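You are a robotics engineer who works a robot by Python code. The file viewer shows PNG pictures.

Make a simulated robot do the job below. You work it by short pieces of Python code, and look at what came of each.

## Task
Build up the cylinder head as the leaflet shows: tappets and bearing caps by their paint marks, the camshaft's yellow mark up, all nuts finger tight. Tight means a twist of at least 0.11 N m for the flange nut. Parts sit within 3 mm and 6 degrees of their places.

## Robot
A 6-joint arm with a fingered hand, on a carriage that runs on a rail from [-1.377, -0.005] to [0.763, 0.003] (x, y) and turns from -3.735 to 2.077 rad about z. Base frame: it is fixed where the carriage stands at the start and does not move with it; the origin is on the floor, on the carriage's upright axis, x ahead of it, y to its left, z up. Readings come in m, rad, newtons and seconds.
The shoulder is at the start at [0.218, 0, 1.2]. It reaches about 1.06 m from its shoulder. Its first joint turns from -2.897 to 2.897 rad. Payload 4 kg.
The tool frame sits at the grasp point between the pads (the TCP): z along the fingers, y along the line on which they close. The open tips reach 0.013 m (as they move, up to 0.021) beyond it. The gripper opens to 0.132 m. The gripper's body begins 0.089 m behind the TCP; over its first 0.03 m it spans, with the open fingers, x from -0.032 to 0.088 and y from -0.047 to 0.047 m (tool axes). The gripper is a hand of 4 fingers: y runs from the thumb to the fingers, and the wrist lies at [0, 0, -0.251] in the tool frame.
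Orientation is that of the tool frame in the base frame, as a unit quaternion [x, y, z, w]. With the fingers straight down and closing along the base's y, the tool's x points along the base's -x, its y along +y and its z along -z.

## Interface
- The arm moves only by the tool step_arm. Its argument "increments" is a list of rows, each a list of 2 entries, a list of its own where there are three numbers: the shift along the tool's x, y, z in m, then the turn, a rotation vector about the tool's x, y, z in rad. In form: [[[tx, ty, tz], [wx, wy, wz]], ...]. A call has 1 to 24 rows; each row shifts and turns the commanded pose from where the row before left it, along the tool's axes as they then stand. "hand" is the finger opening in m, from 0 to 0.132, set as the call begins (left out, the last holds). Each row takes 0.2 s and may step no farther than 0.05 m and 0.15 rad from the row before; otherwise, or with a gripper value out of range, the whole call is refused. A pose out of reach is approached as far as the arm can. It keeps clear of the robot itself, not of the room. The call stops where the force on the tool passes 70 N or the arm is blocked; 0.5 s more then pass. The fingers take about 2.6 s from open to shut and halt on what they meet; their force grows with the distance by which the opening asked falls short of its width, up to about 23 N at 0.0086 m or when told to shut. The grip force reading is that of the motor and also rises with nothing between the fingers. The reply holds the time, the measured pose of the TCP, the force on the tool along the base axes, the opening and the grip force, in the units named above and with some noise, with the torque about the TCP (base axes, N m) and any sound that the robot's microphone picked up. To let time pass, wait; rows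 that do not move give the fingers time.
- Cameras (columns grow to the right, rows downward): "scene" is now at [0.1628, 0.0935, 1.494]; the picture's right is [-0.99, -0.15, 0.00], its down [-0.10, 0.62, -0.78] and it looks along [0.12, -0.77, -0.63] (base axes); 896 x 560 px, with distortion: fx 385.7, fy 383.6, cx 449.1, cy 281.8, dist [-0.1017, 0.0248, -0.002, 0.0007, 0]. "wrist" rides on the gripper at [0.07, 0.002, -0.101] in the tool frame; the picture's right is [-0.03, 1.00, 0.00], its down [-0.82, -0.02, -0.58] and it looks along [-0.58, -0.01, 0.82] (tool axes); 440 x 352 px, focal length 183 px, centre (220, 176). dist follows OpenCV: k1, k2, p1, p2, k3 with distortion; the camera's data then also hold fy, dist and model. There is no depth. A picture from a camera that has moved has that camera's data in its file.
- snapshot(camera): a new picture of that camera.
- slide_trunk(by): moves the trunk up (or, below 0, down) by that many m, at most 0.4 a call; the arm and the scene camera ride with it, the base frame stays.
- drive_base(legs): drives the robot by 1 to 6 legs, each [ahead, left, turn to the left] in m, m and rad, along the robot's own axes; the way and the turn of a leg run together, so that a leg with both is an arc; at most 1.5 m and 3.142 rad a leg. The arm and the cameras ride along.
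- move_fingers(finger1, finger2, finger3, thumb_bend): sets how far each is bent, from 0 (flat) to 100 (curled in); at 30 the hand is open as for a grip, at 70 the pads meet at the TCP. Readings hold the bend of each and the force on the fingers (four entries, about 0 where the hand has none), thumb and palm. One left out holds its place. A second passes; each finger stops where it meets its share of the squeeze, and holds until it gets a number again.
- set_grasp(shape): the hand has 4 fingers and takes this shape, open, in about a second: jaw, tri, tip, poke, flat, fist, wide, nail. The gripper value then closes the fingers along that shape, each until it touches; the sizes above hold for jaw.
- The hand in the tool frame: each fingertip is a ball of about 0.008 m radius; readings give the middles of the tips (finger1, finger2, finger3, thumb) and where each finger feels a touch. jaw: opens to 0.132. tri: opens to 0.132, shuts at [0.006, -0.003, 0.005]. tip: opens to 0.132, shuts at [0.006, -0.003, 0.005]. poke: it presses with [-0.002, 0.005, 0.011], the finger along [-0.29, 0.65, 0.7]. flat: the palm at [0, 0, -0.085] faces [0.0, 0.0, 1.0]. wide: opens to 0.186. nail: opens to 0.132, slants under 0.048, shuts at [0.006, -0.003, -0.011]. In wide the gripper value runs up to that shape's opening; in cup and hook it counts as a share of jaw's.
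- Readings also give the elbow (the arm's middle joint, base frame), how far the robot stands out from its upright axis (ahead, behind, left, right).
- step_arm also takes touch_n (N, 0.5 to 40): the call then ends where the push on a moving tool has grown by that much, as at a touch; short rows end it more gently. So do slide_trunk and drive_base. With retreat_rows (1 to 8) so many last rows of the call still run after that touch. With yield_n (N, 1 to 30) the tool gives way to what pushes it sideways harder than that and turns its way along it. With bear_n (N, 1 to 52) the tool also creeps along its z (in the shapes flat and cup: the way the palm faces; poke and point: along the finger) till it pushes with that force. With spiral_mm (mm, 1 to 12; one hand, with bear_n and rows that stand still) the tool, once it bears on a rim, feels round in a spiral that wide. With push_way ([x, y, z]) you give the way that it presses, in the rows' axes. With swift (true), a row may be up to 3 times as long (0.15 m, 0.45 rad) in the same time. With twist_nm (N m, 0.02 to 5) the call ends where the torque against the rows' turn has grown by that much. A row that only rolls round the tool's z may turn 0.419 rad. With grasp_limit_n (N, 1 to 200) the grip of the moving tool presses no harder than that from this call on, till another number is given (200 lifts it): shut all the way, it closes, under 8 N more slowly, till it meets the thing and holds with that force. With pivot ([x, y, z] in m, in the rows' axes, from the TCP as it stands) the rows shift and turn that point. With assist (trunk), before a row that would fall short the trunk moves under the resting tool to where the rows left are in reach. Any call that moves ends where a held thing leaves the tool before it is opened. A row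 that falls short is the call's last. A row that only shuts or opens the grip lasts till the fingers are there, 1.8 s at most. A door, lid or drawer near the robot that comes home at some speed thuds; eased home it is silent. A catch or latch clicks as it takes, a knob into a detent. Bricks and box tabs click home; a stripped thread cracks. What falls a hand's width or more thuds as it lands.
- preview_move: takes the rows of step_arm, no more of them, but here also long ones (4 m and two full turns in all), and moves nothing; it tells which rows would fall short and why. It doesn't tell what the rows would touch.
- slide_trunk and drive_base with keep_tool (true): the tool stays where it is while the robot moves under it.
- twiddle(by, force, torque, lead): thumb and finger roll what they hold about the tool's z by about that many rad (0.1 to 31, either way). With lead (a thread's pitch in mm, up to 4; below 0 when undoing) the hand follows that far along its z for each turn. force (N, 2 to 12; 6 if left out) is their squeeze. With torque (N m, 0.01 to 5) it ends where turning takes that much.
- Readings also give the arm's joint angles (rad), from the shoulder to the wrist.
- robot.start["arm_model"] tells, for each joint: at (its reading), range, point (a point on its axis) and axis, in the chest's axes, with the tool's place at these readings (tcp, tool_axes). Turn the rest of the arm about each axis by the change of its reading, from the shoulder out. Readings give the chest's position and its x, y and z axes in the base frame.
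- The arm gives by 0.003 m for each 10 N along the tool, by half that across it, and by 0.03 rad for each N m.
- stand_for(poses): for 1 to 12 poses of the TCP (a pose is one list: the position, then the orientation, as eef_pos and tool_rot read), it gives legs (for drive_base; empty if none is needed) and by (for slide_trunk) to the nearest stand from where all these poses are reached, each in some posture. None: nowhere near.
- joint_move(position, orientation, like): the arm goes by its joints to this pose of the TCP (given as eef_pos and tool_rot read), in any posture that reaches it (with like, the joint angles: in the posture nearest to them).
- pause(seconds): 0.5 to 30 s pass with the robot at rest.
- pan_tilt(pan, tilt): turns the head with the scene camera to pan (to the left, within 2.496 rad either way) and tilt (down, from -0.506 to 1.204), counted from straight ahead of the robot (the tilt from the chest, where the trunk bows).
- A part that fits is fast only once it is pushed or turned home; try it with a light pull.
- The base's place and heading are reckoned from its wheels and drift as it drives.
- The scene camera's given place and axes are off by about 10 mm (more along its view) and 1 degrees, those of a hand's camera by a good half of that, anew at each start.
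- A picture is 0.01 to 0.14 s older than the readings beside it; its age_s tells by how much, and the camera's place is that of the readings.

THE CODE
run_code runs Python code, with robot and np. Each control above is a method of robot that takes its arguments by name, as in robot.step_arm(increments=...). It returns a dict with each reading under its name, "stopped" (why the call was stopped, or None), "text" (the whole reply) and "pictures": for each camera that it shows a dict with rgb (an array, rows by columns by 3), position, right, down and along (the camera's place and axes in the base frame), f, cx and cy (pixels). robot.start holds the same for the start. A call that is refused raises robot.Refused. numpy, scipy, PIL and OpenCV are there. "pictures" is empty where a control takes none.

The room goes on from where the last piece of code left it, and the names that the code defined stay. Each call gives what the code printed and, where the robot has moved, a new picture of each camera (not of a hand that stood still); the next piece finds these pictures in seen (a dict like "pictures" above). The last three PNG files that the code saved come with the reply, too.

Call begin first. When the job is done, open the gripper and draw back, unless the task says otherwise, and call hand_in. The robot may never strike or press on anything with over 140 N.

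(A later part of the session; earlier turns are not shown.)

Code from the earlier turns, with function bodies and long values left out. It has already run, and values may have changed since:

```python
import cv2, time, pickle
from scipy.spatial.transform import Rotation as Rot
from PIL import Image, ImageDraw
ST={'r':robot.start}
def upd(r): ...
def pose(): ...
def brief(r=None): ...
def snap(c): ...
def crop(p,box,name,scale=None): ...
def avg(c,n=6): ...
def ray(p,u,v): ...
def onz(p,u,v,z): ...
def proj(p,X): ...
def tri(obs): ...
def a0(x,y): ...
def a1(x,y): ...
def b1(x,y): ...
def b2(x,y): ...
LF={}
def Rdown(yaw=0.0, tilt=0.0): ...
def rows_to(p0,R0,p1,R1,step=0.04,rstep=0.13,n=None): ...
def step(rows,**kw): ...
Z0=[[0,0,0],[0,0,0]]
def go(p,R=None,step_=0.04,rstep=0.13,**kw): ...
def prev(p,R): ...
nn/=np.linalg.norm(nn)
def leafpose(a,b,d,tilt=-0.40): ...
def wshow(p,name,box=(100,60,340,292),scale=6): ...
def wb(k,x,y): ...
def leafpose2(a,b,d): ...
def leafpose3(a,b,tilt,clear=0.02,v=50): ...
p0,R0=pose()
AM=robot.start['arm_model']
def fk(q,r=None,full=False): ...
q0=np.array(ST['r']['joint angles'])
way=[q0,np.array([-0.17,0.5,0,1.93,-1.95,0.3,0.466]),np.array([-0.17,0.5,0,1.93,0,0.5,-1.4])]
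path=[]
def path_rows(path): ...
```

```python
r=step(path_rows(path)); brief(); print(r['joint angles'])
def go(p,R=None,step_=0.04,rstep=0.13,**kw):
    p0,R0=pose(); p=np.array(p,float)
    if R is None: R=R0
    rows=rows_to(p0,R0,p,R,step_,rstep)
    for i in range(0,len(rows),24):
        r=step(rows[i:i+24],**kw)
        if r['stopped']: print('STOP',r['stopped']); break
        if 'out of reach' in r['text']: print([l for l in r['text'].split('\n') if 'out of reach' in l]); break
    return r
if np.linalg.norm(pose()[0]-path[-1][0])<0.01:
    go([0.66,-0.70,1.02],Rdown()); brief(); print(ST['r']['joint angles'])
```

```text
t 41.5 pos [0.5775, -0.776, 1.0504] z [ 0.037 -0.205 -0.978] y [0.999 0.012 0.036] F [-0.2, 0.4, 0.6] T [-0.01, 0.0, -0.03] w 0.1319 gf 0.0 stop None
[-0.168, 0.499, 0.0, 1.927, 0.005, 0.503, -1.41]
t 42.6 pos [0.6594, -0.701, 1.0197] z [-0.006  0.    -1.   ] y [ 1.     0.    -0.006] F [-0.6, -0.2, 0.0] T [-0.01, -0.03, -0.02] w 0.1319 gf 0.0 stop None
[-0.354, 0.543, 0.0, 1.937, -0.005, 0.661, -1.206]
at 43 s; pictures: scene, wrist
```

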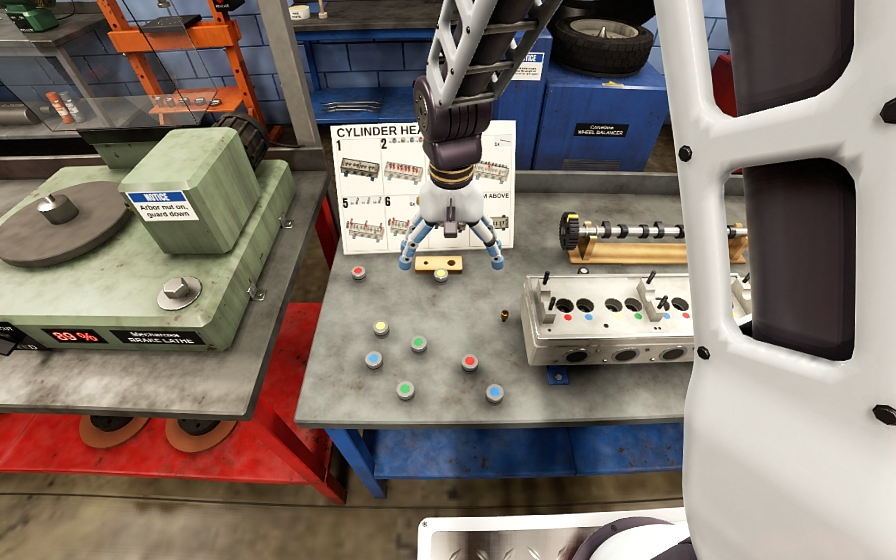

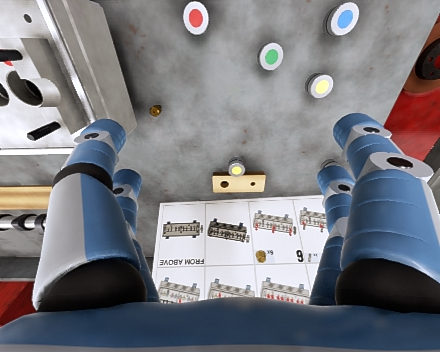

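```python
def shot(n=4,c='wrist'):
    rs=[robot.snapshot(camera=c) for i in range(n)]
    ps=[r['pictures'][c] for r in rs]
    p=dict(ps[-1]); p['rgb']=np.mean([q['rgb'].astype(float) for q in ps],0).round().astype(np.uint8)
    for k in ['position','right','down','along']: p[k]=np.mean([q[k] for q in ps],0)
    p['all']=np.array([q['position'] for q in ps])
    p['r']=rs[-1]
    return p
p=shot(); print(p['all']); print({k:v for k,v in p['r'].items() if k!='pictures'})
for i in range(4):
    r=upd(robot.pause(seconds=0.5)); print(r['eef_pos'],r['tool_rot'],r['joint angles'],r['chest position'],r['chest axes'][0]); print(fk(r['joint angles'])[0])
```

```text
[[ 0.6615 -0.629   1.1197]
 [ 0.6615 -0.629   1.1197]
 [ 0.6615 -0.629   1.1197]
 [ 0.6615 -0.629   1.1197]]
{'stopped': None, 'text': 'taken', 'taken': ''}
[0.6591, -0.7013, 1.0197] [0.707, 0.708, 0.0, -0.001] [-0.353, 0.543, 0.0, 1.936, 0.0, 0.663, -1.211] [0.4775, -0.2175, 1.2002] [0.0062, -1.0, 0.0]
[ 0.659  -0.7007  1.0194]
[0.6591, -0.7014, 1.0197] [0.707, 0.708, 0.0, -0.001] [-0.353, 0.543, 0.0, 1.936, 0.0, 0.663, -1.211] [0.4775, -0.2175, 1.2002] [0.0062, -1.0, 0.0]
[ 0.659  -0.7007  1.0194]
[0.6591, -0.7014, 1.0197] [0.707, 0.708, 0.0, -0.001] [-0.353, 0.543, 0.0, 1.936, 0.0, 0.663, -1.211] [0.4775, -0.2175, 1.2002] [0.0062, -1.0, 0.0]
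[ 0.659  -0.7007  1.0194]
[0.6591, -0.7014, 1.0197] [0.707, 0.708, 0.0, -0.001] [-0.353, 0.543, 0.0, 1.936, 0.0, 0.663, -1.211] [0.4775, -0.2175, 1.2002] [0.0062, -1.0, 0.0]
[ 0.659  -0.7007  1.0194]
at 45 s; pictures: scene, wrist
```

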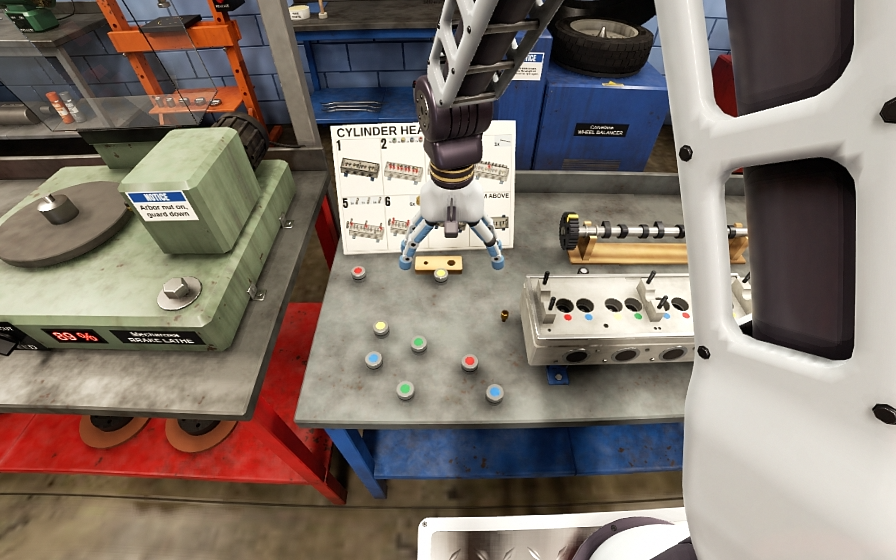

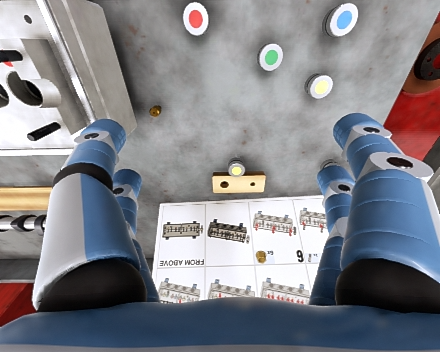

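```python
def shot(n=3,c='wrist',wait=True):
    if wait: upd(robot.pause(seconds=0.5))
    ps=[snap(c) for i in range(n)]
    p=dict(ps[-1]); p['rgb']=np.mean([q['rgb'].astype(float) for q in ps],0).round().astype(np.uint8)
    p['r']={k:v for k,v in ST['r'].items() if k!='pictures'}
    return p
CAL=[shot()]
views=[([0.72,-0.62,0.95],0,0),([0.76,-0.63,0.88],0,0),([0.68,-0.60,0.88],0,0),([0.74,-0.60,0.90],0.7,0),([0.76,-0.58,0.92],1.4,0),
([0.72,-0.60,0.92],-0.8,0),([0.70,-0.60,0.90],-1.57,0),([0.70,-0.56,0.93],-2.3,0),([0.72,-0.56,0.91],-3.14,0),([0.72,-0.58,0.97],-1.57,0.3),([0.74,-0.66,0.92],0,0.35),([0.74,-0.62,0.92],0,-0.2),([0.78,-0.78,0.90],0,0)]
for p,yw,tl in views:
    go(p,Rdown(yw,tl)); CAL.append(shot()); print(ST['r']['eef_pos'],ST['r']['joint angles'])
def sheet(ps,name,cols=4,s=1):
    h,w=ps[0]['rgb'].shape[:2]; n=len(ps); rows=(n+cols-1)//cols
    im=Image.new('RGB',(w*cols,h*rows))
    for i,p in enumerate(ps): im.paste(Image.fromarray(p['rgb']),(w*(i%cols),h*(i//cols)))
    im.resize((int(im.width*s),int(im.height*s))).save(name)
sheet(CAL,'a.png')
```

```text
[0.7211, -0.6197, 0.9479] [-0.538, 0.611, 0.0, 2.098, 0.0, 0.433, -1.026]
[0.7603, -0.6302, 0.8809] [-0.593, 0.791, 0.0, 1.99, 0.0, 0.361, -0.97]
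[0.6794, -0.5994, 0.8794] [-0.476, 0.728, 0.0, 2.197, 0.033, 0.213, -1.114]
[0.7401, -0.5993, 0.9017] [-0.597, 0.707, 0.0, 2.114, -0.012, 0.318, -1.656]
[0.7608, -0.5797, 0.9207] [-0.654, 0.663, 0.0, 2.122, 0.007, 0.361, -2.323]
[0.7193, -0.5993, 0.9192] [-0.56, 0.653, 0.0, 2.152, -0.019, 0.328, -0.185]
[0.7013, -0.6006, 0.9011] [-0.52, 0.689, 0.0, 2.169, -0.003, 0.286, 0.529]
[0.6981, -0.5604, 0.9285] [-0.567, 0.585, 0.0, 2.283, -0.003, 0.272, 1.299]
[0.7205, -0.5601, 0.9111] [-0.609, 0.641, 0.0, 2.241, -0.002, 0.262, 2.192]
[0.7196, -0.5791, 0.9706] [-0.428, 0.503, 0.0, 2.307, 0.948, 0.337, -0.473]
[0.7406, -0.66, 0.9197] [-0.452, 0.862, 0.0, 1.688, 0.199, 0.915, -1.255]
[0.7406, -0.6197, 0.9191] [-0.628, 0.653, 0.0, 2.183, -0.67, 0.185, -0.286]
[0.7793, -0.7794, 0.9019] [-0.487, 0.944, 0.0, 1.504, -0.007, 0.689, -1.072]
at 76 s; pictures: scene, wrist, a.png
```

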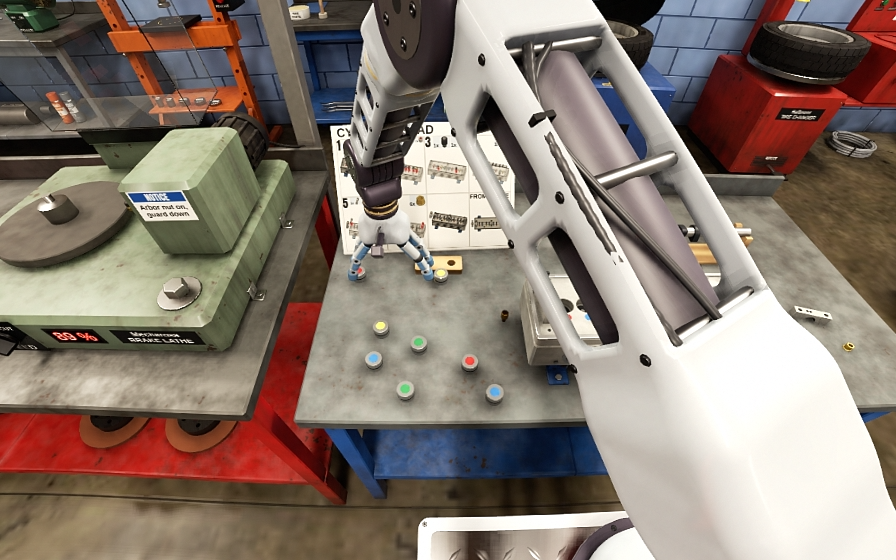

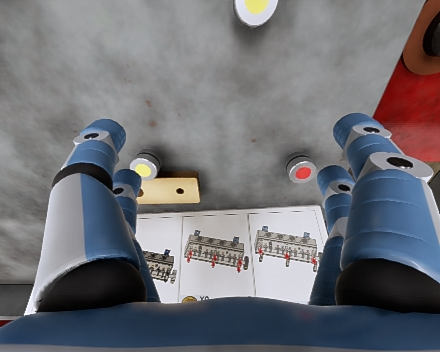

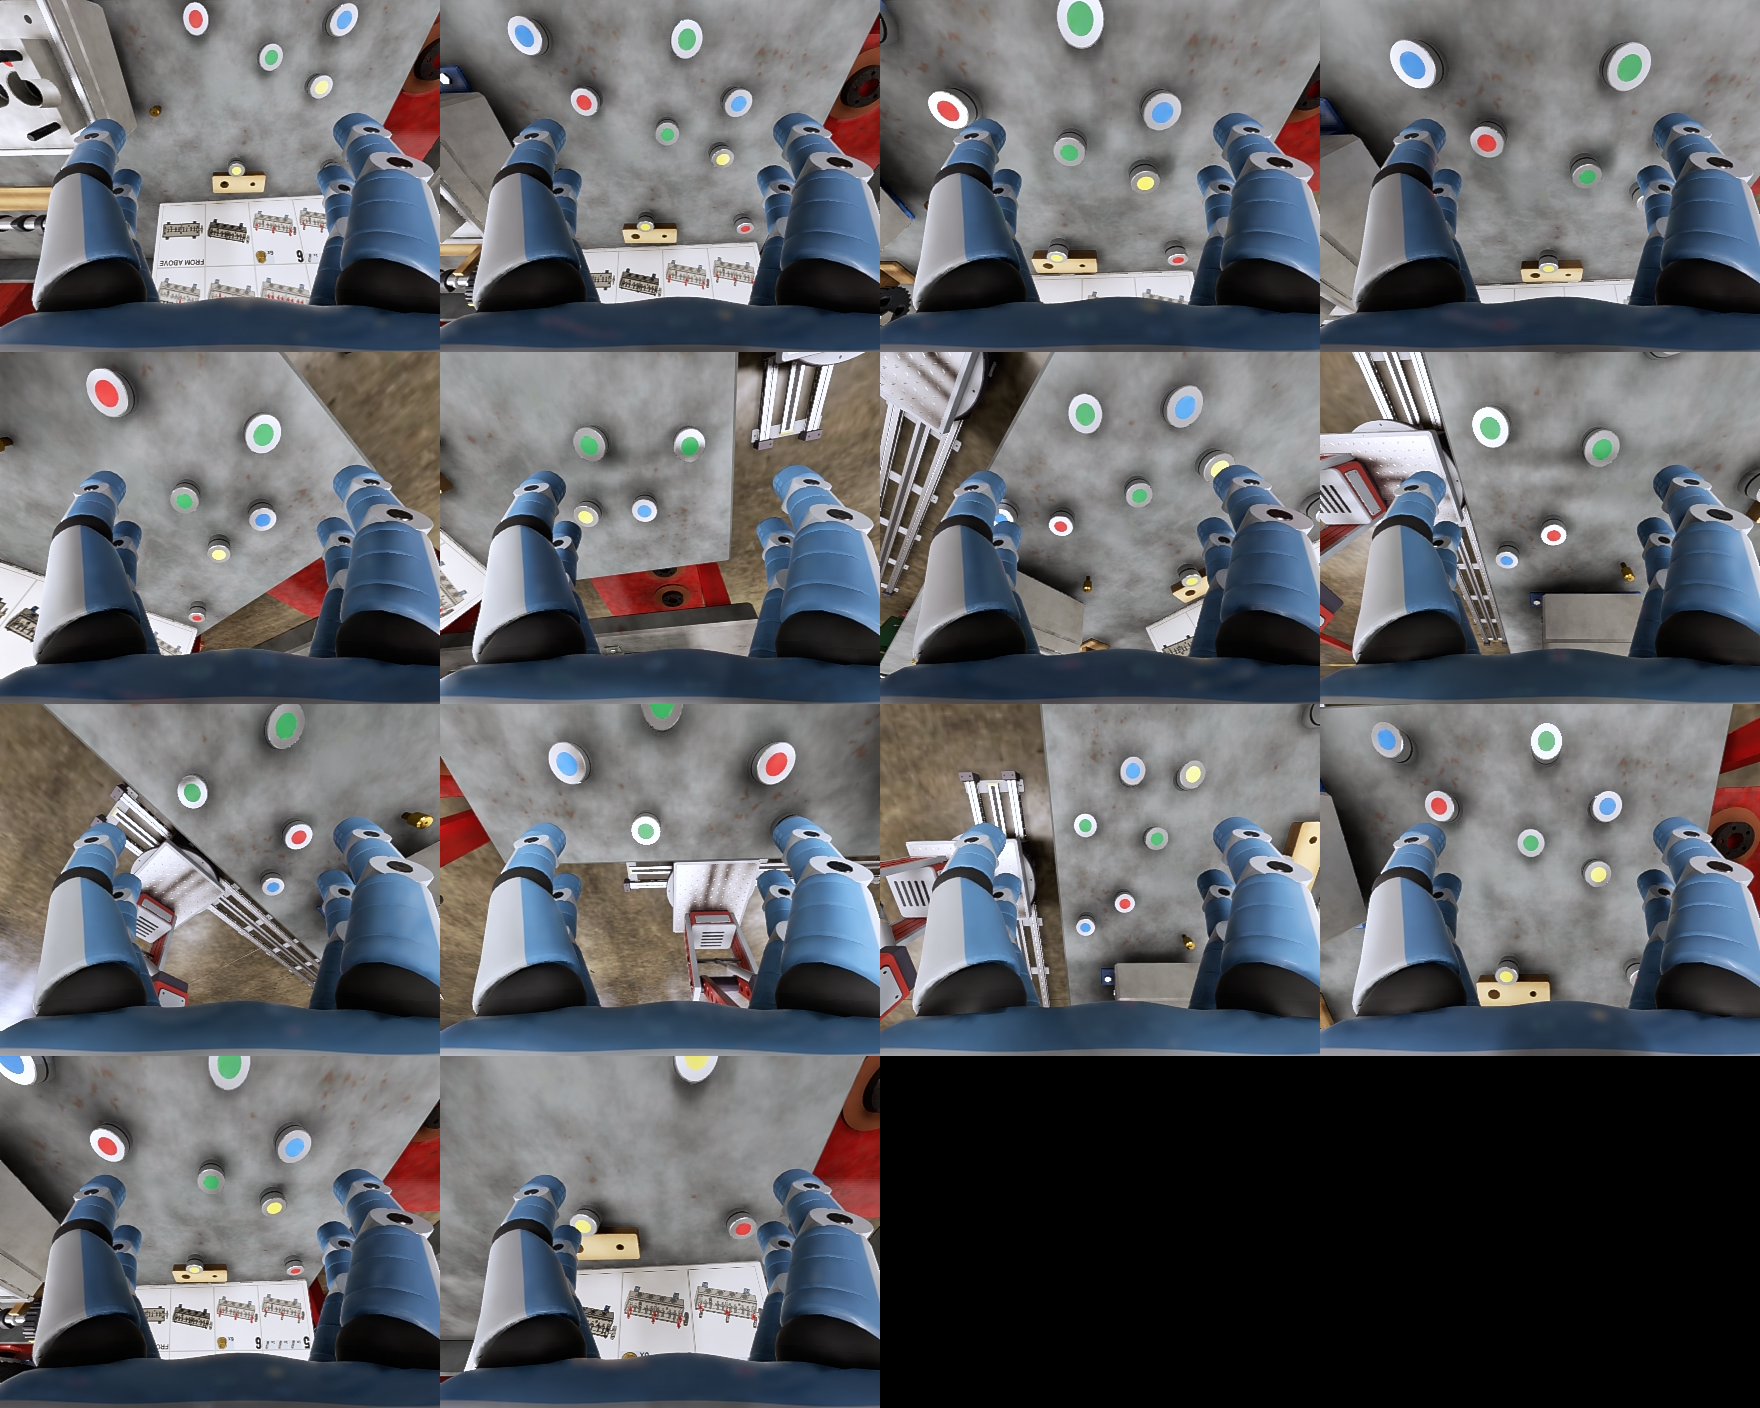

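```python
from scipy.optimize import least_squares
from scipy import ndimage as ndi
S3=seen['scene']
TAP0={'r1':(358,272),'y1':(441,275),'y2':(380,326),'g1':(419,343),'b1':(374,358),'r2':(469,362),'g2':(405,389),'b2':(495,393)}
TAP={k:onz(S3,*v,0.826) for k,v in TAP0.items()}
def colormap(rgb,c):
    a=rgb.astype(float); r,g,b=a[...,0],a[...,1],a[...,2]
    return {'r':r-np.maximum(g,b),'g':g-np.maximum(r,b),'b':b-r,'y':np.minimum(r,g)-b}[c]
def toolpose(p):
    r=p['r']; return np.array(r['eef_pos']),Rot.from_quat(r['tool_rot']).as_matrix()
# nominal mount
Ms=[];ts=[]
for p in CAL:
    t,R=toolpose(p); C=np.array([p['right'],p['down'],p['along']]).T
    Ms.append(R.T@C); ts.append(R.T@(p['position']-t))
print(np.array(ts)); M0=Rot.from_matrix(np.array(Ms)).mean().as_matrix(); T0=np.mean(ts,0); print(M0,T0)
print(Rot.from_matrix(np.array([M0.T@m for m in Ms])).as_rotvec())
for p in CAL:
    t,R=toolpose(p); t2,R2=fk(p['r']['joint angles'],p['r']); print((t2-t)*1000,Rot.from_matrix(R2@R.T).as_rotvec()*1000,p['r']['chest position'],p['r']['chest axes'][0])
```

```text
[[ 0.0726  0.0018 -0.1002]
 [ 0.0715  0.0023 -0.1021]
 [ 0.0717  0.0018 -0.1008]
 [ 0.072   0.0034 -0.1014]
 [ 0.0711  0.0022 -0.1007]
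 [ 0.0691  0.0025 -0.1   ]
 [ 0.0704  0.0016 -0.1018]
 [ 0.071   0.0018 -0.1004]
 [ 0.071  -0.0003 -0.1026]
 [ 0.0685  0.0003 -0.1024]
 [ 0.0708  0.0012 -0.1005]
 [ 0.0709  0.0018 -0.1009]
 [ 0.0691  0.0012 -0.102 ]
 [ 0.0703  0.0031 -0.1017]]
[[-0.0253 -0.816  -0.5775]
 [ 0.9997 -0.0206 -0.0147]
 [ 0.0001 -0.5777  0.8162]] [ 0.0707  0.0018 -0.1012]
[[-0.001   0.0006  0.0022]
 [-0.0011  0.0006 -0.    ]
 [ 0.0011 -0.0003  0.0017]
 [ 0.0017  0.0015 -0.0019]
 [-0.0009 -0.     -0.0015]
 [ 0.0016 -0.0024 -0.0018]
 [-0.0031  0.0013 -0.0007]
 [-0.0024  0.0005 -0.0011]
 [ 0.0017  0.0019 -0.0004]
 [ 0.0004 -0.0014  0.0022]
 [ 0.0014 -0.001  -0.0004]
 [-0.      0.0002  0.0017]
 [ 0.0008  0.0001 -0.0008]
 [-0.0003 -0.0017  0.0007]]
[-0.1041  0.6792 -0.2508] [-1.122  -1.27   -1.8739] [0.4775, -0.2175, 1.2002] [0.0062, -1.0, 0.0]
[-0.2445  0.1416  0.7663] [-1.1484 -1.2268 -1.8529] [0.4775, -0.2175, 1.2002] [0.0062, -1.0, 0.0]
[-0.9266  0.0593 -0.0026] [-1.1577 -1.2148 -2.8468] [0.4775, -0.2175, 1.2002] [0.0062, -1.0, 0.0]
[ 0.441  -0.8148  0.7972] [-0.1152 -2.2731  1.8231] [0.4775, -0.2175, 1.2002] [0.0062, -1.0, 0.0]
[-0.6479 -0.045  -0.6311] [0.1143 1.7045 2.78  ] [0.4775, -0.2175, 1.2002] [0.0062, -1.0, 0.0]
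[-0.5016 -0.9156 -0.6091] [-3.0565  1.3677 -0.6552] [0.4775, -0.2175, 1.2002] [0.0062, -1.0, 0.0]
[ 0.2567 -1.8259  0.5033] [-1.7397 -0.1985  2.3701] [0.4775, -0.2175, 1.2002] [0.0062, -1.0, 0.0]
[-1.183  -0.5337 -0.1313] [-0.4236  1.9097  0.25  ] [0.4775, -0.2175, 1.2002] [0.0062, -1.0, 0.0]
[ 0.5753 -0.0446  0.6071] [-1.8534 -0.2212  1.1221] [0.4775, -0.2175, 1.2002] [0.0062, -1.0, 0.0]
[-0.5085 -0.6641  0.5889] [-1.2442 -1.0488 -1.0714] [0.4775, -0.2175, 1.2002] [0.0062, -1.0, 0.0]
[ 0.5227 -1.1365 -0.7107] [ 0.7527 -1.677   0.9361] [0.4775, -0.2175, 1.2002] [0.0062, -1.0, 0.0]
[-0.2497 -1.3263  0.2681] [-0.1555 -2.2202  0.5897] [0.4775, -0.2175, 1.2002] [0.0062, -1.0, 0.0]
[-1.4544 -1.8678  0.5692] [ 0.4763 -0.0929  0.6119] [0.4775, -0.2175, 1.2002] [0.0062, -1.0, 0.0]
[-0.0716 -1.6815 -0.2063] [ 0.814   0.3094 -1.4855] [0.4775, -0.2175, 1.2002] [0.0062, -1.0, 0.0]
at 76 s; pictures: none, as the robot has not moved
```

```python
FMASK=np.zeros((352,440),np.uint8)
cv2.fillPoly(FMASK,[np.array([(28,310),(50,170),(72,135),(100,113),(130,125),(128,165),(146,175),(144,240),(165,296),(305,296),(322,200),(312,170),(338,160),(328,125),(352,108),(392,128),(408,148),(440,170),(440,352),(0,352),(0,310)])],1)
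def blob(p,uv,c,rad=14,mask=True):
    m=colormap(p['rgb'],c); H,W=m.shape
    u,v=uv
    if not(3<u<W-3 and 3<v<H-3): return None
    yy,xx=np.mgrid[:H,:W]
    near=(xx-u)**2+(yy-v)**2<rad**2
    mm=np.where(near,m,-99)
    if mask: mm=np.where(FMASK>0,-99,mm)
    pk=np.sort(mm.ravel())[-6:].mean()
    if pk<35: return None
    lab,n=ndi.label(m>pk*0.5); i=np.unravel_index(np.argmax(mm),m.shape); B=lab==lab[i]
    D=ndi.binary_dilation(B,iterations=2)
    if D[0].any() or D[-1].any() or D[:,0].any() or D[:,-1].any() or (mask and (D&(FMASK>0)).any()) or B.sum()>1500: return None
    lev=np.median(m[B]); w=np.clip((m-0.2*lev)/(0.6*lev),0,1)*D
    ys,xs=np.nonzero(w); return xs,ys,w[ys,xs]
def planecent(p,b,z):
    xs,ys,w=b
    d=np.outer((xs-p['cx'])/p['f'],p['right'])+np.outer((ys-p['cy'])/p['f'],p['down'])+p['along']
    s=(z-p['position'][2])/d[:,2]; X=p['position']+d*s[:,None]
    a=w*s**2/np.abs(d[:,2])/p['f']**2
    return (X*a[:,None]).sum(0)/a.sum(),2*np.sqrt(a.sum()/np.pi)
def collect(ps,P):
    obs=[]
    for i,p in enumerate(ps):
        for k,X in P.items():
            if (X-p['position'])@p['along']<0.03: continue
            b=blob(p,proj(p,X),k[0],rad=20)
            if b is None: continue
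            C,dia=planecent(p,b,X[2]); obs.append((i,k,proj(p,C),dia))
    return obs
OBS=collect(CAL,TAP); print(len(OBS),np.round([o[3]*1000 for o in OBS],1))
def src_pose(p,src):
    if src=='eef': return toolpose(p)
    if src=='fk': return fk(p['r']['joint angles'],p['r'])
    if src=='cam':
        C=np.array([p['right0'] if 'right0' in p else p['right'],p.get('down0',p['down']),p.get('along0',p['along'])]).T
        R=Rot.from_matrix(C@M0.T).as_matrix(); return p.get('position0',p['position'])-R@T0,R
    ps=[src_pose(p,s) for s in src.split('+')]
    return np.mean([a for a,b in ps],0),Rot.from_matrix(np.array([b for a,b in ps])).mean().as_matrix()
def bundle(ps,obs,P,src,fitk=False):
    keys=list(P); poses=[src_pose(p,src) for p in ps]
    def res(x):
        T=T0+x[:3]; M=M0@Rot.from_rotvec(x[3:6]).as_matrix(); out=[]
        for i,k,uv,_ in obs:
            t,R=poses[i]; X=x[9+3*keys.index(k):][:3]
            d=M.T@(R.T@(X-t)-T); out+=list((182.6+x[6])*d[:2]/d[2]+np.array([219.5+x[7],175.5+x[8]])-uv)
        out+=list(x[6:9]*(0.1 if fitk else 100))
        return np.array(out)
    x0=np.concatenate([np.zeros(9)]+[P[k] for k in keys]); s=least_squares(res,x0,loss='soft_l1')
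    return s.x,s.fun,{k:s.x[9+3*i:12+3*i] for i,k in enumerate(keys)}
for src in ['eef','fk','cam','eef+fk','eef+fk+cam']:
    for fitk in (False,True):
        x,f,P=bundle(CAL,OBS,TAP,src,fitk); print(src,fitk,np.sqrt(np.mean(f**2)).round(3),x[:9])
print(P)
```

```text
68 [19.  17.5 16.7 17.6 16.7 18.4 18.6 18.4 17.3 17.7 16.8 16.7 17.1 17.9 17.9 18.1 17.1 17.5 16.3 18.8 17.4 17.1 17.  17.  18.5 18.7 17.3 17.3 17.  16.8 18.1
 17.3 17.2 17.  17.4 17.7 16.  16.8 17.4 16.1 16.5 17.4 17.6 16.6 16.6 17.7 17.4 17.3 16.3 18.6 17.5 18.  16.7 16.4 17.8 18.2 18.2 17.  17.7 17.1 16.5 17.6
 18.6 19.5 18.1 17.3 17.5 16.3]
eef False 0.454 [-0.0086 -0.0056 -0.0031  0.0018 -0.0027 -0.0111  0.      0.     -0.    ]
eef True 0.451 [-0.0083 -0.0055 -0.003   0.0044 -0.0025 -0.0111  0.3172  0.13   -0.7512]
fk False 0.359 [-0.008  -0.0051 -0.0021 -0.0025 -0.0072 -0.007   0.     -0.     -0.    ]
fk True 0.358 [-0.0078 -0.0051 -0.0021 -0.0014 -0.0073 -0.007   0.2024 -0.0229 -0.2945]
cam False 0.442 [-0.0094 -0.0053 -0.004   0.0062 -0.0081 -0.0009 -0.      0.      0.0001]
cam True 0.437 [-0.0096 -0.0053 -0.0046  0.0023 -0.0073 -0.0008 -0.0096  0.1141  1.2491]
eef+fk False 0.277 [-0.0083 -0.0053 -0.0025 -0.0005 -0.0049 -0.009   0.      0.     -0.    ]
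eef+fk True 0.274 [-0.0081 -0.0053 -0.0025  0.0013 -0.0048 -0.009   0.2475  0.0595 -0.4847]
eef+fk+cam False 0.22 [-0.0086 -0.0054 -0.003   0.0016 -0.0058 -0.0063  0.      0.     -0.    ]
eef+fk+cam True 0.22 [-0.0085 -0.0053 -0.0032  0.0016 -0.0055 -0.0062  0.1934  0.1098  0.0412]
{'r1': array([ 0.8704, -0.8414,  0.8268]), 'y1': array([ 0.681 , -0.8365,  0.8255]), 'y2': array([ 0.8021, -0.6906,  0.8255]), 'g1': array([ 0.7231, -0.6517,  0.8259]), 'b1': array([ 0.8074, -0.6145,  0.8265]), 'r2': array([ 0.6236, -0.6092,  0.8258]), 'g2': array([ 0.7426, -0.5518,  0.8261]), 'b2': array([ 0.5814, -0.5453,  0.8262])}
at 76 s; pictures: none, as the robot has not moved
```

```python
x,f,TAP=bundle(CAL,OBS,TAP,'eef+fk+cam',False)
TC=T0+x[:3]; MC=M0@Rot.from_rotvec(x[3:6]).as_matrix()
def best(p): return src_pose(p,'eef+fk+cam')
def fix(p):
    q=dict(p)
    if 'position0' not in q:
        for k in ['position','right','down','along']: q[k+'0']=np.array(p[k])
    t,R=best(q); C=R@MC
    q['position']=t+R@TC; q['right'],q['down'],q['along']=C.T; q['cx']=219.5;q['cy']=175.5;q['f']=182.6
    q['t']=t;q['R']=R
    return q
def look(n=3,wait=True): return fix(shot(n,'wrist',wait))
go([0.70,-0.68,1.0],Rdown()); brief()
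r=upd(robot.slide_trunk(by=-0.15,keep_tool=True)); brief(); print(r['joint angles'],r['chest position'],r['trunk travel left (down, up)'])
SH=[]
for sh in ['tri','tip','nail']:
    r=upd(robot.set_grasp(shape=sh)); print(sh,r['width'],r['bend'],r['fingertips'])
    for w in [0.045,0.03,0.012]:
        r=step([Z0]*8,hand=w); print('  ',w,r['width'],r['bend'],r['fingertips'],r['grasp_force'])
        SH.append(look(1,False))
sheet(SH,'a.png',3,1.3)
```

```text
t 77.1 pos [0.7009, -0.6818, 0.9998] z [ 0.003  0.006 -1.   ] y [ 1.    -0.     0.003] F [-0.1, -0.3, -0.3] T [-0.01, -0.05, 0.01] w 0.1319 gf 0.0 stop None
t 80.0 pos [0.7004, -0.6818, 1.0] z [ 0.001  0.007 -1.   ] y [ 1.    -0.     0.001] F [-0.3, 0.0, -0.7] T [-0.01, -0.01, 0.0] w 0.1319 gf 0.0 stop None
[-0.511, 0.213, 0.0, 2.035, 0.005, 0.897, -1.058] [0.4787, -0.2954, 1.0509] [-0.365, 0.263]
tri 0.1319 [30.0, 30.0, 30.0, 30.0] [[0.0183, 0.075, 0.005], [-0.0188, 0.0737, 0.0048], [-0.0179, -0.075, 0.0062], [0.0181, -0.074, 0.0048]]
   0.045 0.0458 [56.0, 56.0, 56.0, 56.0] [[0.0174, 0.0314, 0.0051], [-0.0172, 0.0323, 0.0047], [-0.0176, -0.0316, 0.0053], [0.0179, -0.0295, 0.0047]] 0.0
   0.03 0.0303 [61.0, 61.0, 61.0, 60.0] [[0.0179, 0.0229, 0.0052], [-0.0183, 0.0233, 0.0052], [-0.0182, -0.0234, 0.0054], [0.0186, -0.0228, 0.0055]] 0.1
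   0.012 0.0122 [66.0, 66.0, 66.0, 66.0] [[0.0175, 0.0142, 0.0043], [-0.0182, 0.0138, 0.0054], [-0.0176, -0.014, 0.0052], [0.0173, -0.0143, 0.0055]] 0.1
tip 0.1249 [31.0, 31.0, 31.0, 32.0] [[0.0184, 0.0722, 0.0056], [-0.018, 0.0734, 0.0059], [-0.0178, -0.0725, 0.0062], [0.0186, -0.0734, 0.0062]]
   0.045 0.0446 [57.0, 57.0, 57.0, 56.0] [[0.0187, 0.0306, 0.0048], [-0.0183, 0.0295, 0.0058], [-0.0178, -0.0303, 0.0053], [0.0182, -0.0295, 0.0048]] 0.0
   0.03 0.0306 [61.0, 61.0, 61.0, 61.0] [[0.0186, 0.0235, 0.0053], [-0.0178, 0.0229, 0.0042], [-0.0187, -0.0229, 0.0051], [0.0181, -0.0226, 0.0047]] 0.1
   0.012 0.012 [67.0, 67.0, 67.0, 66.0] [[0.0183, 0.0132, 0.0051], [-0.0179, 0.0138, 0.0054], [-0.0179, -0.0138, 0.0055], [0.0179, -0.0143, 0.0048]] 0.1
nail 0.1247 [31.0, 31.0, 31.0, 32.0] [[0.0186, 0.0716, 0.0067], [-0.0182, 0.0718, 0.0057], [-0.0179, -0.0724, 0.0059], [0.0173, -0.0733, 0.0058]]
   0.045 0.0438 [60.0, 60.0, 60.0, 43.0] [[0.018, 0.0312, -0.0095], [-0.0182, 0.0301, -0.0106], [-0.0176, -0.0306, -0.01], [0.0179, -0.0309, -0.0117]] 0.1
   0.03 0.0294 [66.0, 66.0, 66.0, 50.0] [[0.018, 0.0228, -0.0109], [-0.0186, 0.0231, -0.0108], [-0.0183, -0.0233, -0.0118], [0.018, -0.0233, -0.0109]] 0.0
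   0.012 0.0119 [72.0, 72.0, 72.0, 56.0] [[0.018, 0.0142, -0.011], [-0.0183, 0.0148, -0.0108], [-0.0184, -0.0142, -0.0111], [0.0188, -0.0128, -0.0109]] 0.0
at 108 s; pictures: scene, wrist, a.png
```

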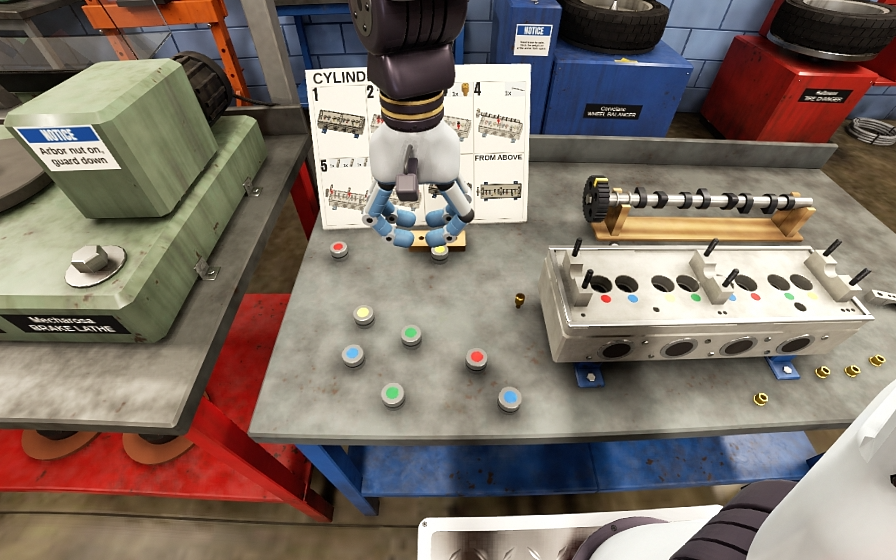

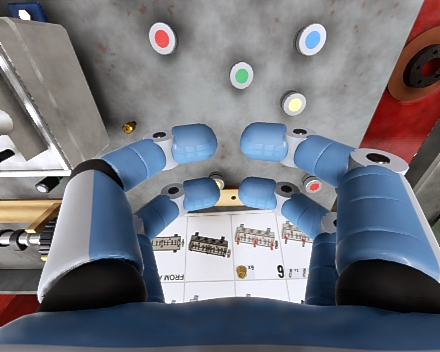

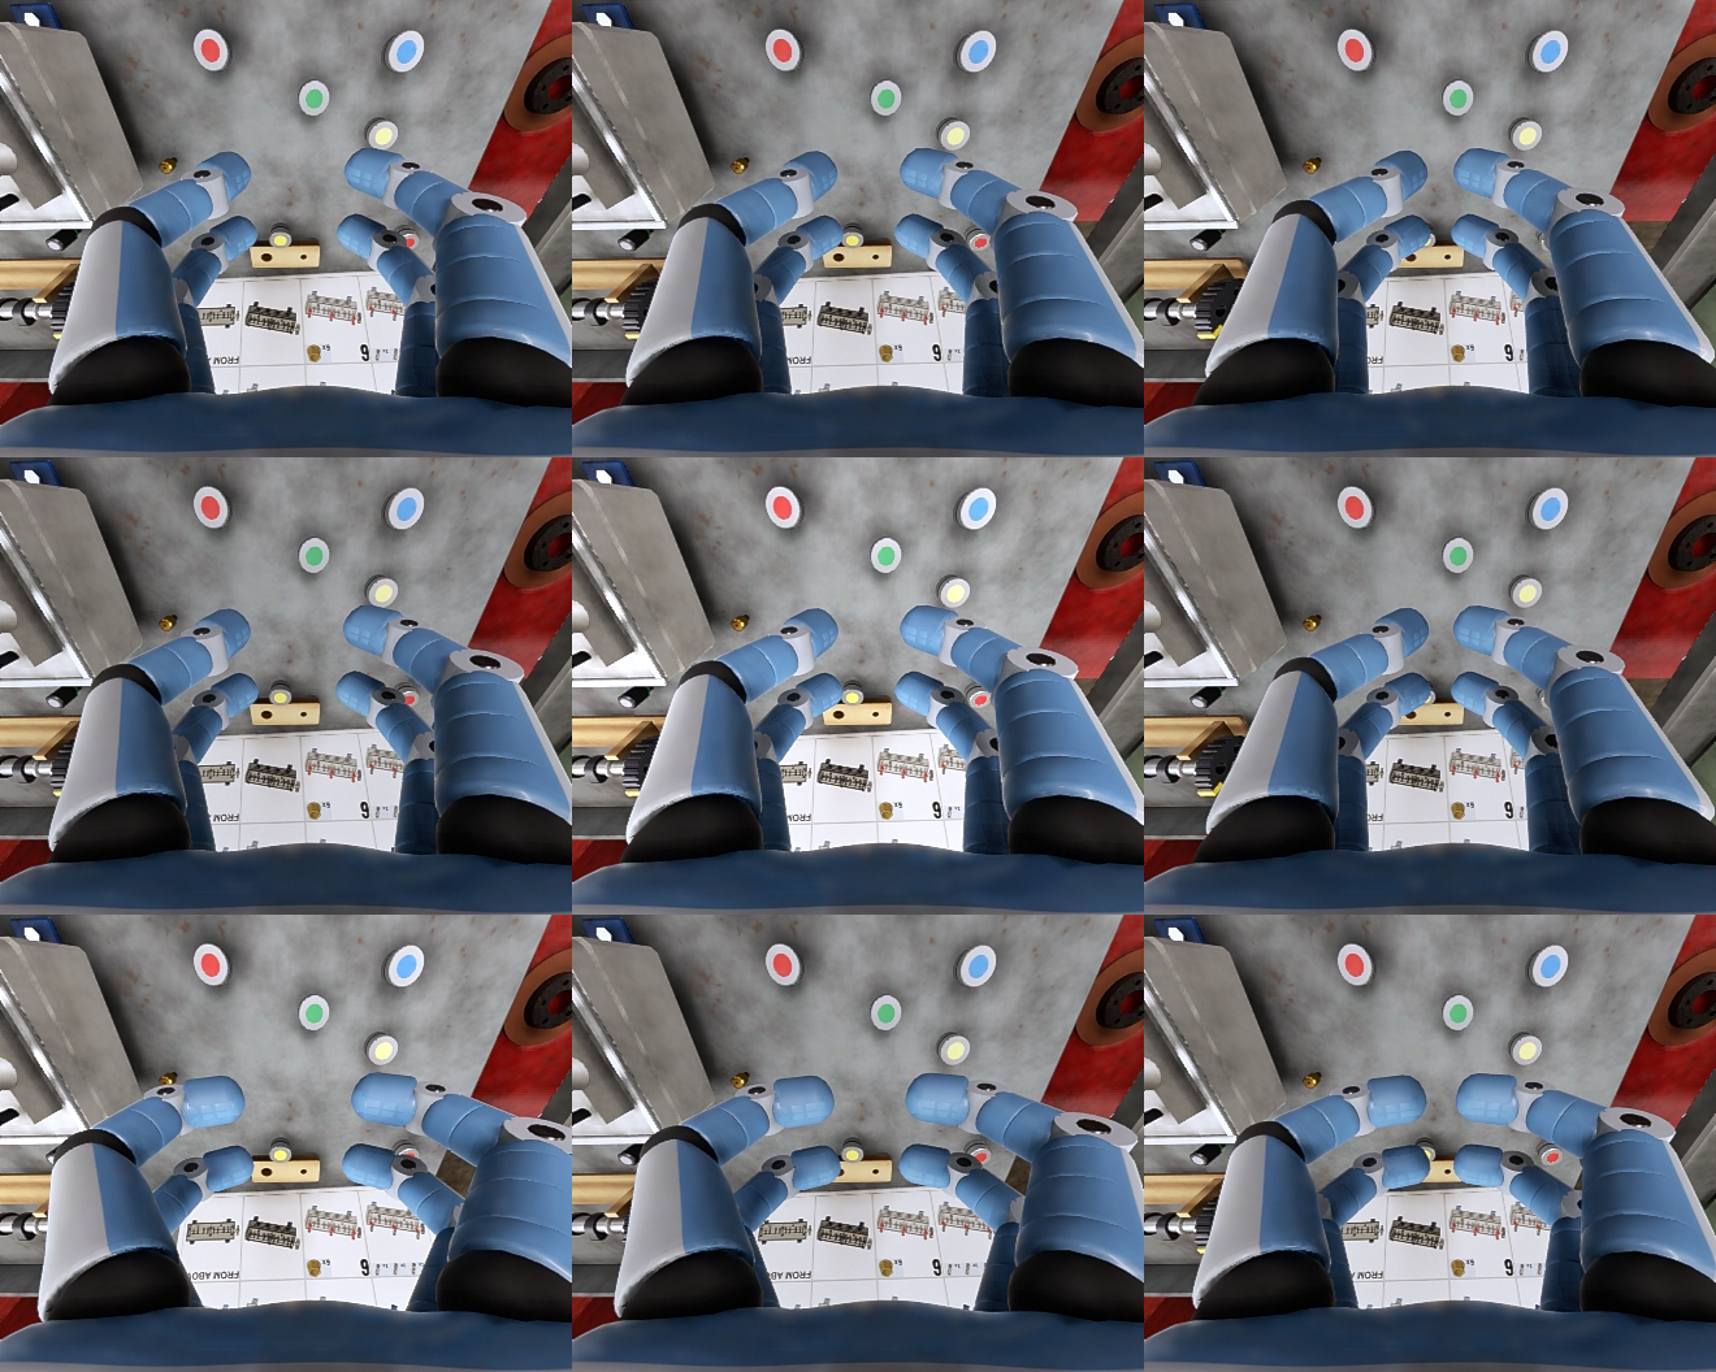

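```python
r=upd(robot.set_grasp(shape='jaw'))
SH=[]
for b in [0,15,30,50,70,80,90,100]:
    r=upd(robot.move_fingers(finger1=30,thumb_bend=30,finger2=b,finger3=b)); print(b,r['width'],r['bend'],r['fingertips'],r['finger forces'])
    SH.append(look(1,False))
sheet(SH,'a.png',4,1)
r=upd(robot.set_grasp(shape='jaw'))
go([0.60,-0.68,1.05],Rdown())
r=upd(robot.drive_base(legs=[[0,-0.15,0]])); brief(); print(r['chest position'],r['chest axes'],r['robot x, y, heading'])
```

```text
0 0.1336 [30.0, 3.0, 3.0, 16.0] [[0.0179, 0.0734, 0.0052], [-0.0167, 0.1009, -0.0111], [-0.0184, -0.1011, -0.0104], [0.0175, -0.0748, 0.0064]] [0.1, 0.0, 0.0, 0.1, 0.0, 0.0]
15 0.1328 [30.0, 15.0, 15.0, 19.0] [[0.0179, 0.0734, 0.0052], [-0.0186, 0.0895, -0.0037], [-0.018, -0.0901, -0.0026], [0.0174, -0.0739, 0.0056]] [0.1, 0.0, 0.1, 0.0, 0.1, 0.0]
30 0.1331 [30.0, 30.0, 30.0, 30.0] [[0.0179, 0.0734, 0.0052], [-0.0183, 0.0728, 0.0045], [-0.018, -0.0742, 0.0047], [0.0174, -0.0739, 0.0056]] [0.0, 0.0, 0.0, 0.1, 0.1, 0.0]
50 0.1331 [30.0, 42.0, 42.0, 30.0] [[0.0179, 0.0734, 0.0052], [-0.0177, 0.0527, 0.0077], [-0.0179, -0.0537, 0.0087], [0.0174, -0.0739, 0.0056]] [0.0, 0.0, 0.0, 0.0, 0.1, 0.0]
70 0.136 [30.0, 66.0, 65.0, 31.0] [[0.0179, 0.0734, 0.0052], [-0.0182, 0.0143, 0.0056], [-0.0187, -0.0153, 0.0063], [0.0177, -0.0765, 0.0052]] [0.0, 0.1, 0.1, 0.0, 0.0, 0.0]
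80 0.1374 [30.0, 72.0, 71.0, 30.0] [[0.0179, 0.0734, 0.0052], [-0.0186, 0.0045, 0.0038], [-0.0182, -0.006, 0.003], [0.0181, -0.0777, 0.004]] [0.1, 0.0, 0.0, 0.0, 0.0, 0.0]
90 0.1374 [30.0, 72.0, 72.0, 30.0] [[0.0179, 0.0734, 0.0052], [-0.0178, 0.0045, 0.0017], [-0.0182, -0.006, 0.003], [0.0181, -0.0777, 0.004]] [0.0, 0.0, 0.1, 0.0, 0.0, 0.0]
100 0.1374 [30.0, 72.0, 72.0, 30.0] [[0.0179, 0.0734, 0.0052], [-0.0178, 0.0045, 0.0017], [-0.0182, -0.006, 0.003], [0.0181, -0.0777, 0.004]] [0.1, 0.0, 0.1, 0.0, 0.0, 0.0]
t 121.2 pos [0.4501, -0.6793, 1.0502] z [-0.001 -0.001 -1.   ] y [ 1.     0.004 -0.001] F [-0.2, 0.6, 0.1] T [0.02, 0.03, -0.04] w 0.1319 gf 0.0 stop None
[0.328, -0.2955, 1.05] [[0.0081, -1.0, 0.0], [1.0, 0.0081, 0.0], [0.0, 0.0, 1.0]] [0.3293, -0.0014, -1.564]
at 121 s; pictures: scene, wrist, a.png
```

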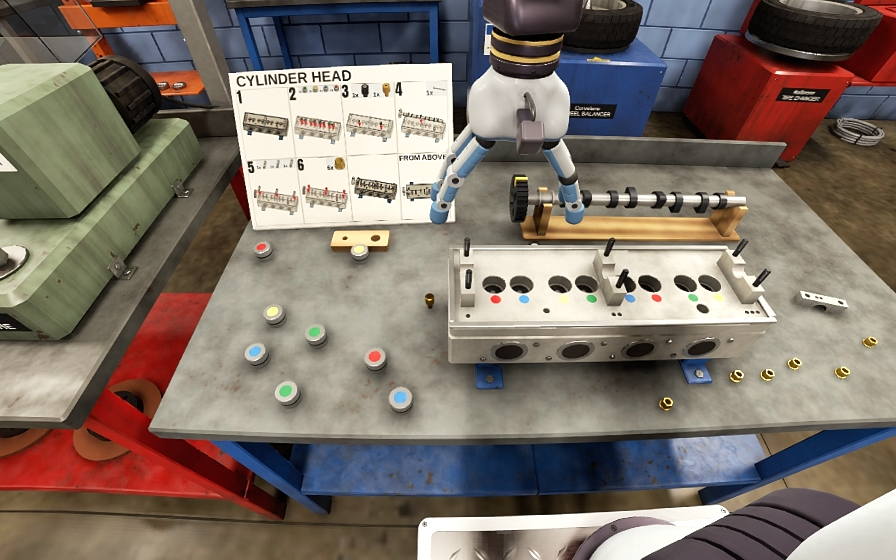

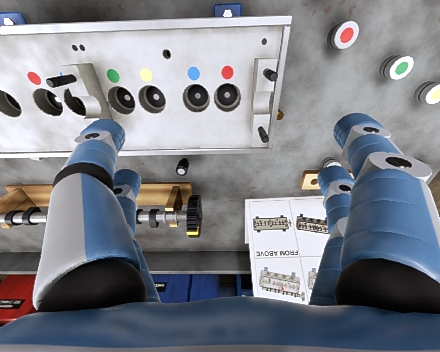

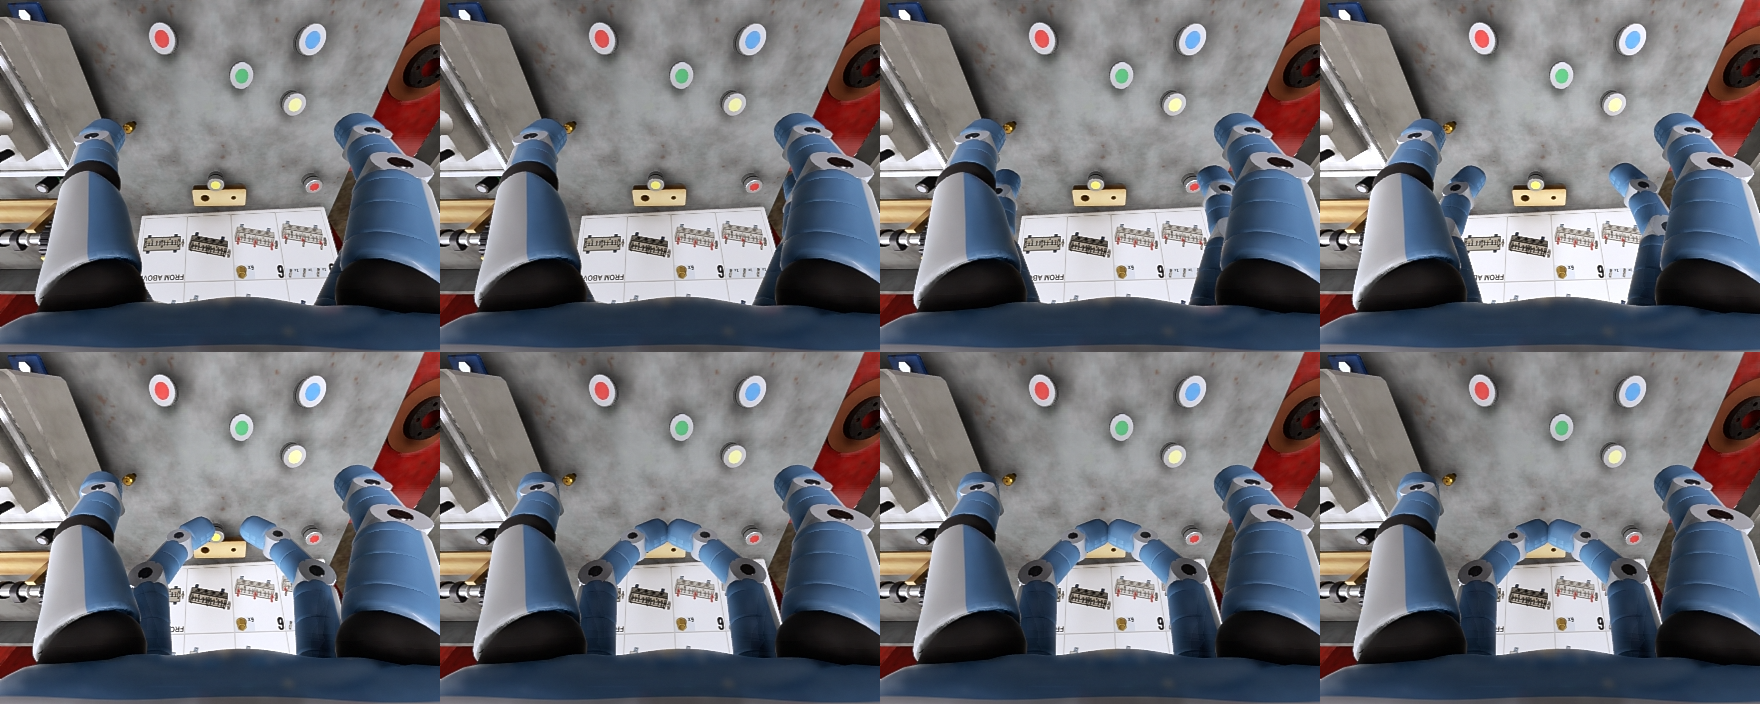

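```python
HV=[]
for p,yw in [([0.46,-0.70,1.015],0),([0.46,-0.64,1.015],0),([0.36,-0.64,1.015],0),([0.36,-0.70,1.015],0),([0.25,-0.70,1.015],0),([0.25,-0.64,1.015],0),([0.15,-0.64,1.015],0),([0.15,-0.70,1.015],0),
             ([0.14,-0.67,1.015],-1.57),([0.27,-0.67,1.015],-1.57),([0.40,-0.67,1.015],-1.57),([0.36,-0.80,1.015],-1.57)]:
    go(p,Rdown(yw)); HV.append(look()); 
print(ST['r']['joint angles'])
sheet(HV,'a.png')
def rect(p,z,x0,x1,y0,y1,res=0.0005):
    # top view as seen from the robot: right = -x, up = -y
    xs=np.arange(x1,x0,-res); ys=np.arange(y0,y1,res)
    X,Y=np.meshgrid(xs,ys); P=np.stack([X,Y,np.full_like(X,z)],-1)-p['position']
    d=P@p['along']; d=np.where(d>1e-3,d,1e-3)
    u=p['f']*(P@p['right'])/d+p['cx']; v=p['f']*(P@p['down'])/d+p['cy']
    im=cv2.remap(p['rgb'],u.astype(np.float32),v.astype(np.float32),cv2.INTER_CUBIC)
    return im,xs,ys
Image.fromarray(np.vstack([rect(HV[i],0.92,0.08,0.56,-0.76,-0.58,0.0003)[0] for i in (3,4)])).save('b.png')
```

```text
[-0.056, 0.318, 0.0, 1.833, 0.002, 0.988, 0.059]
at 142 s; pictures: scene, wrist, a.png, b.png
```

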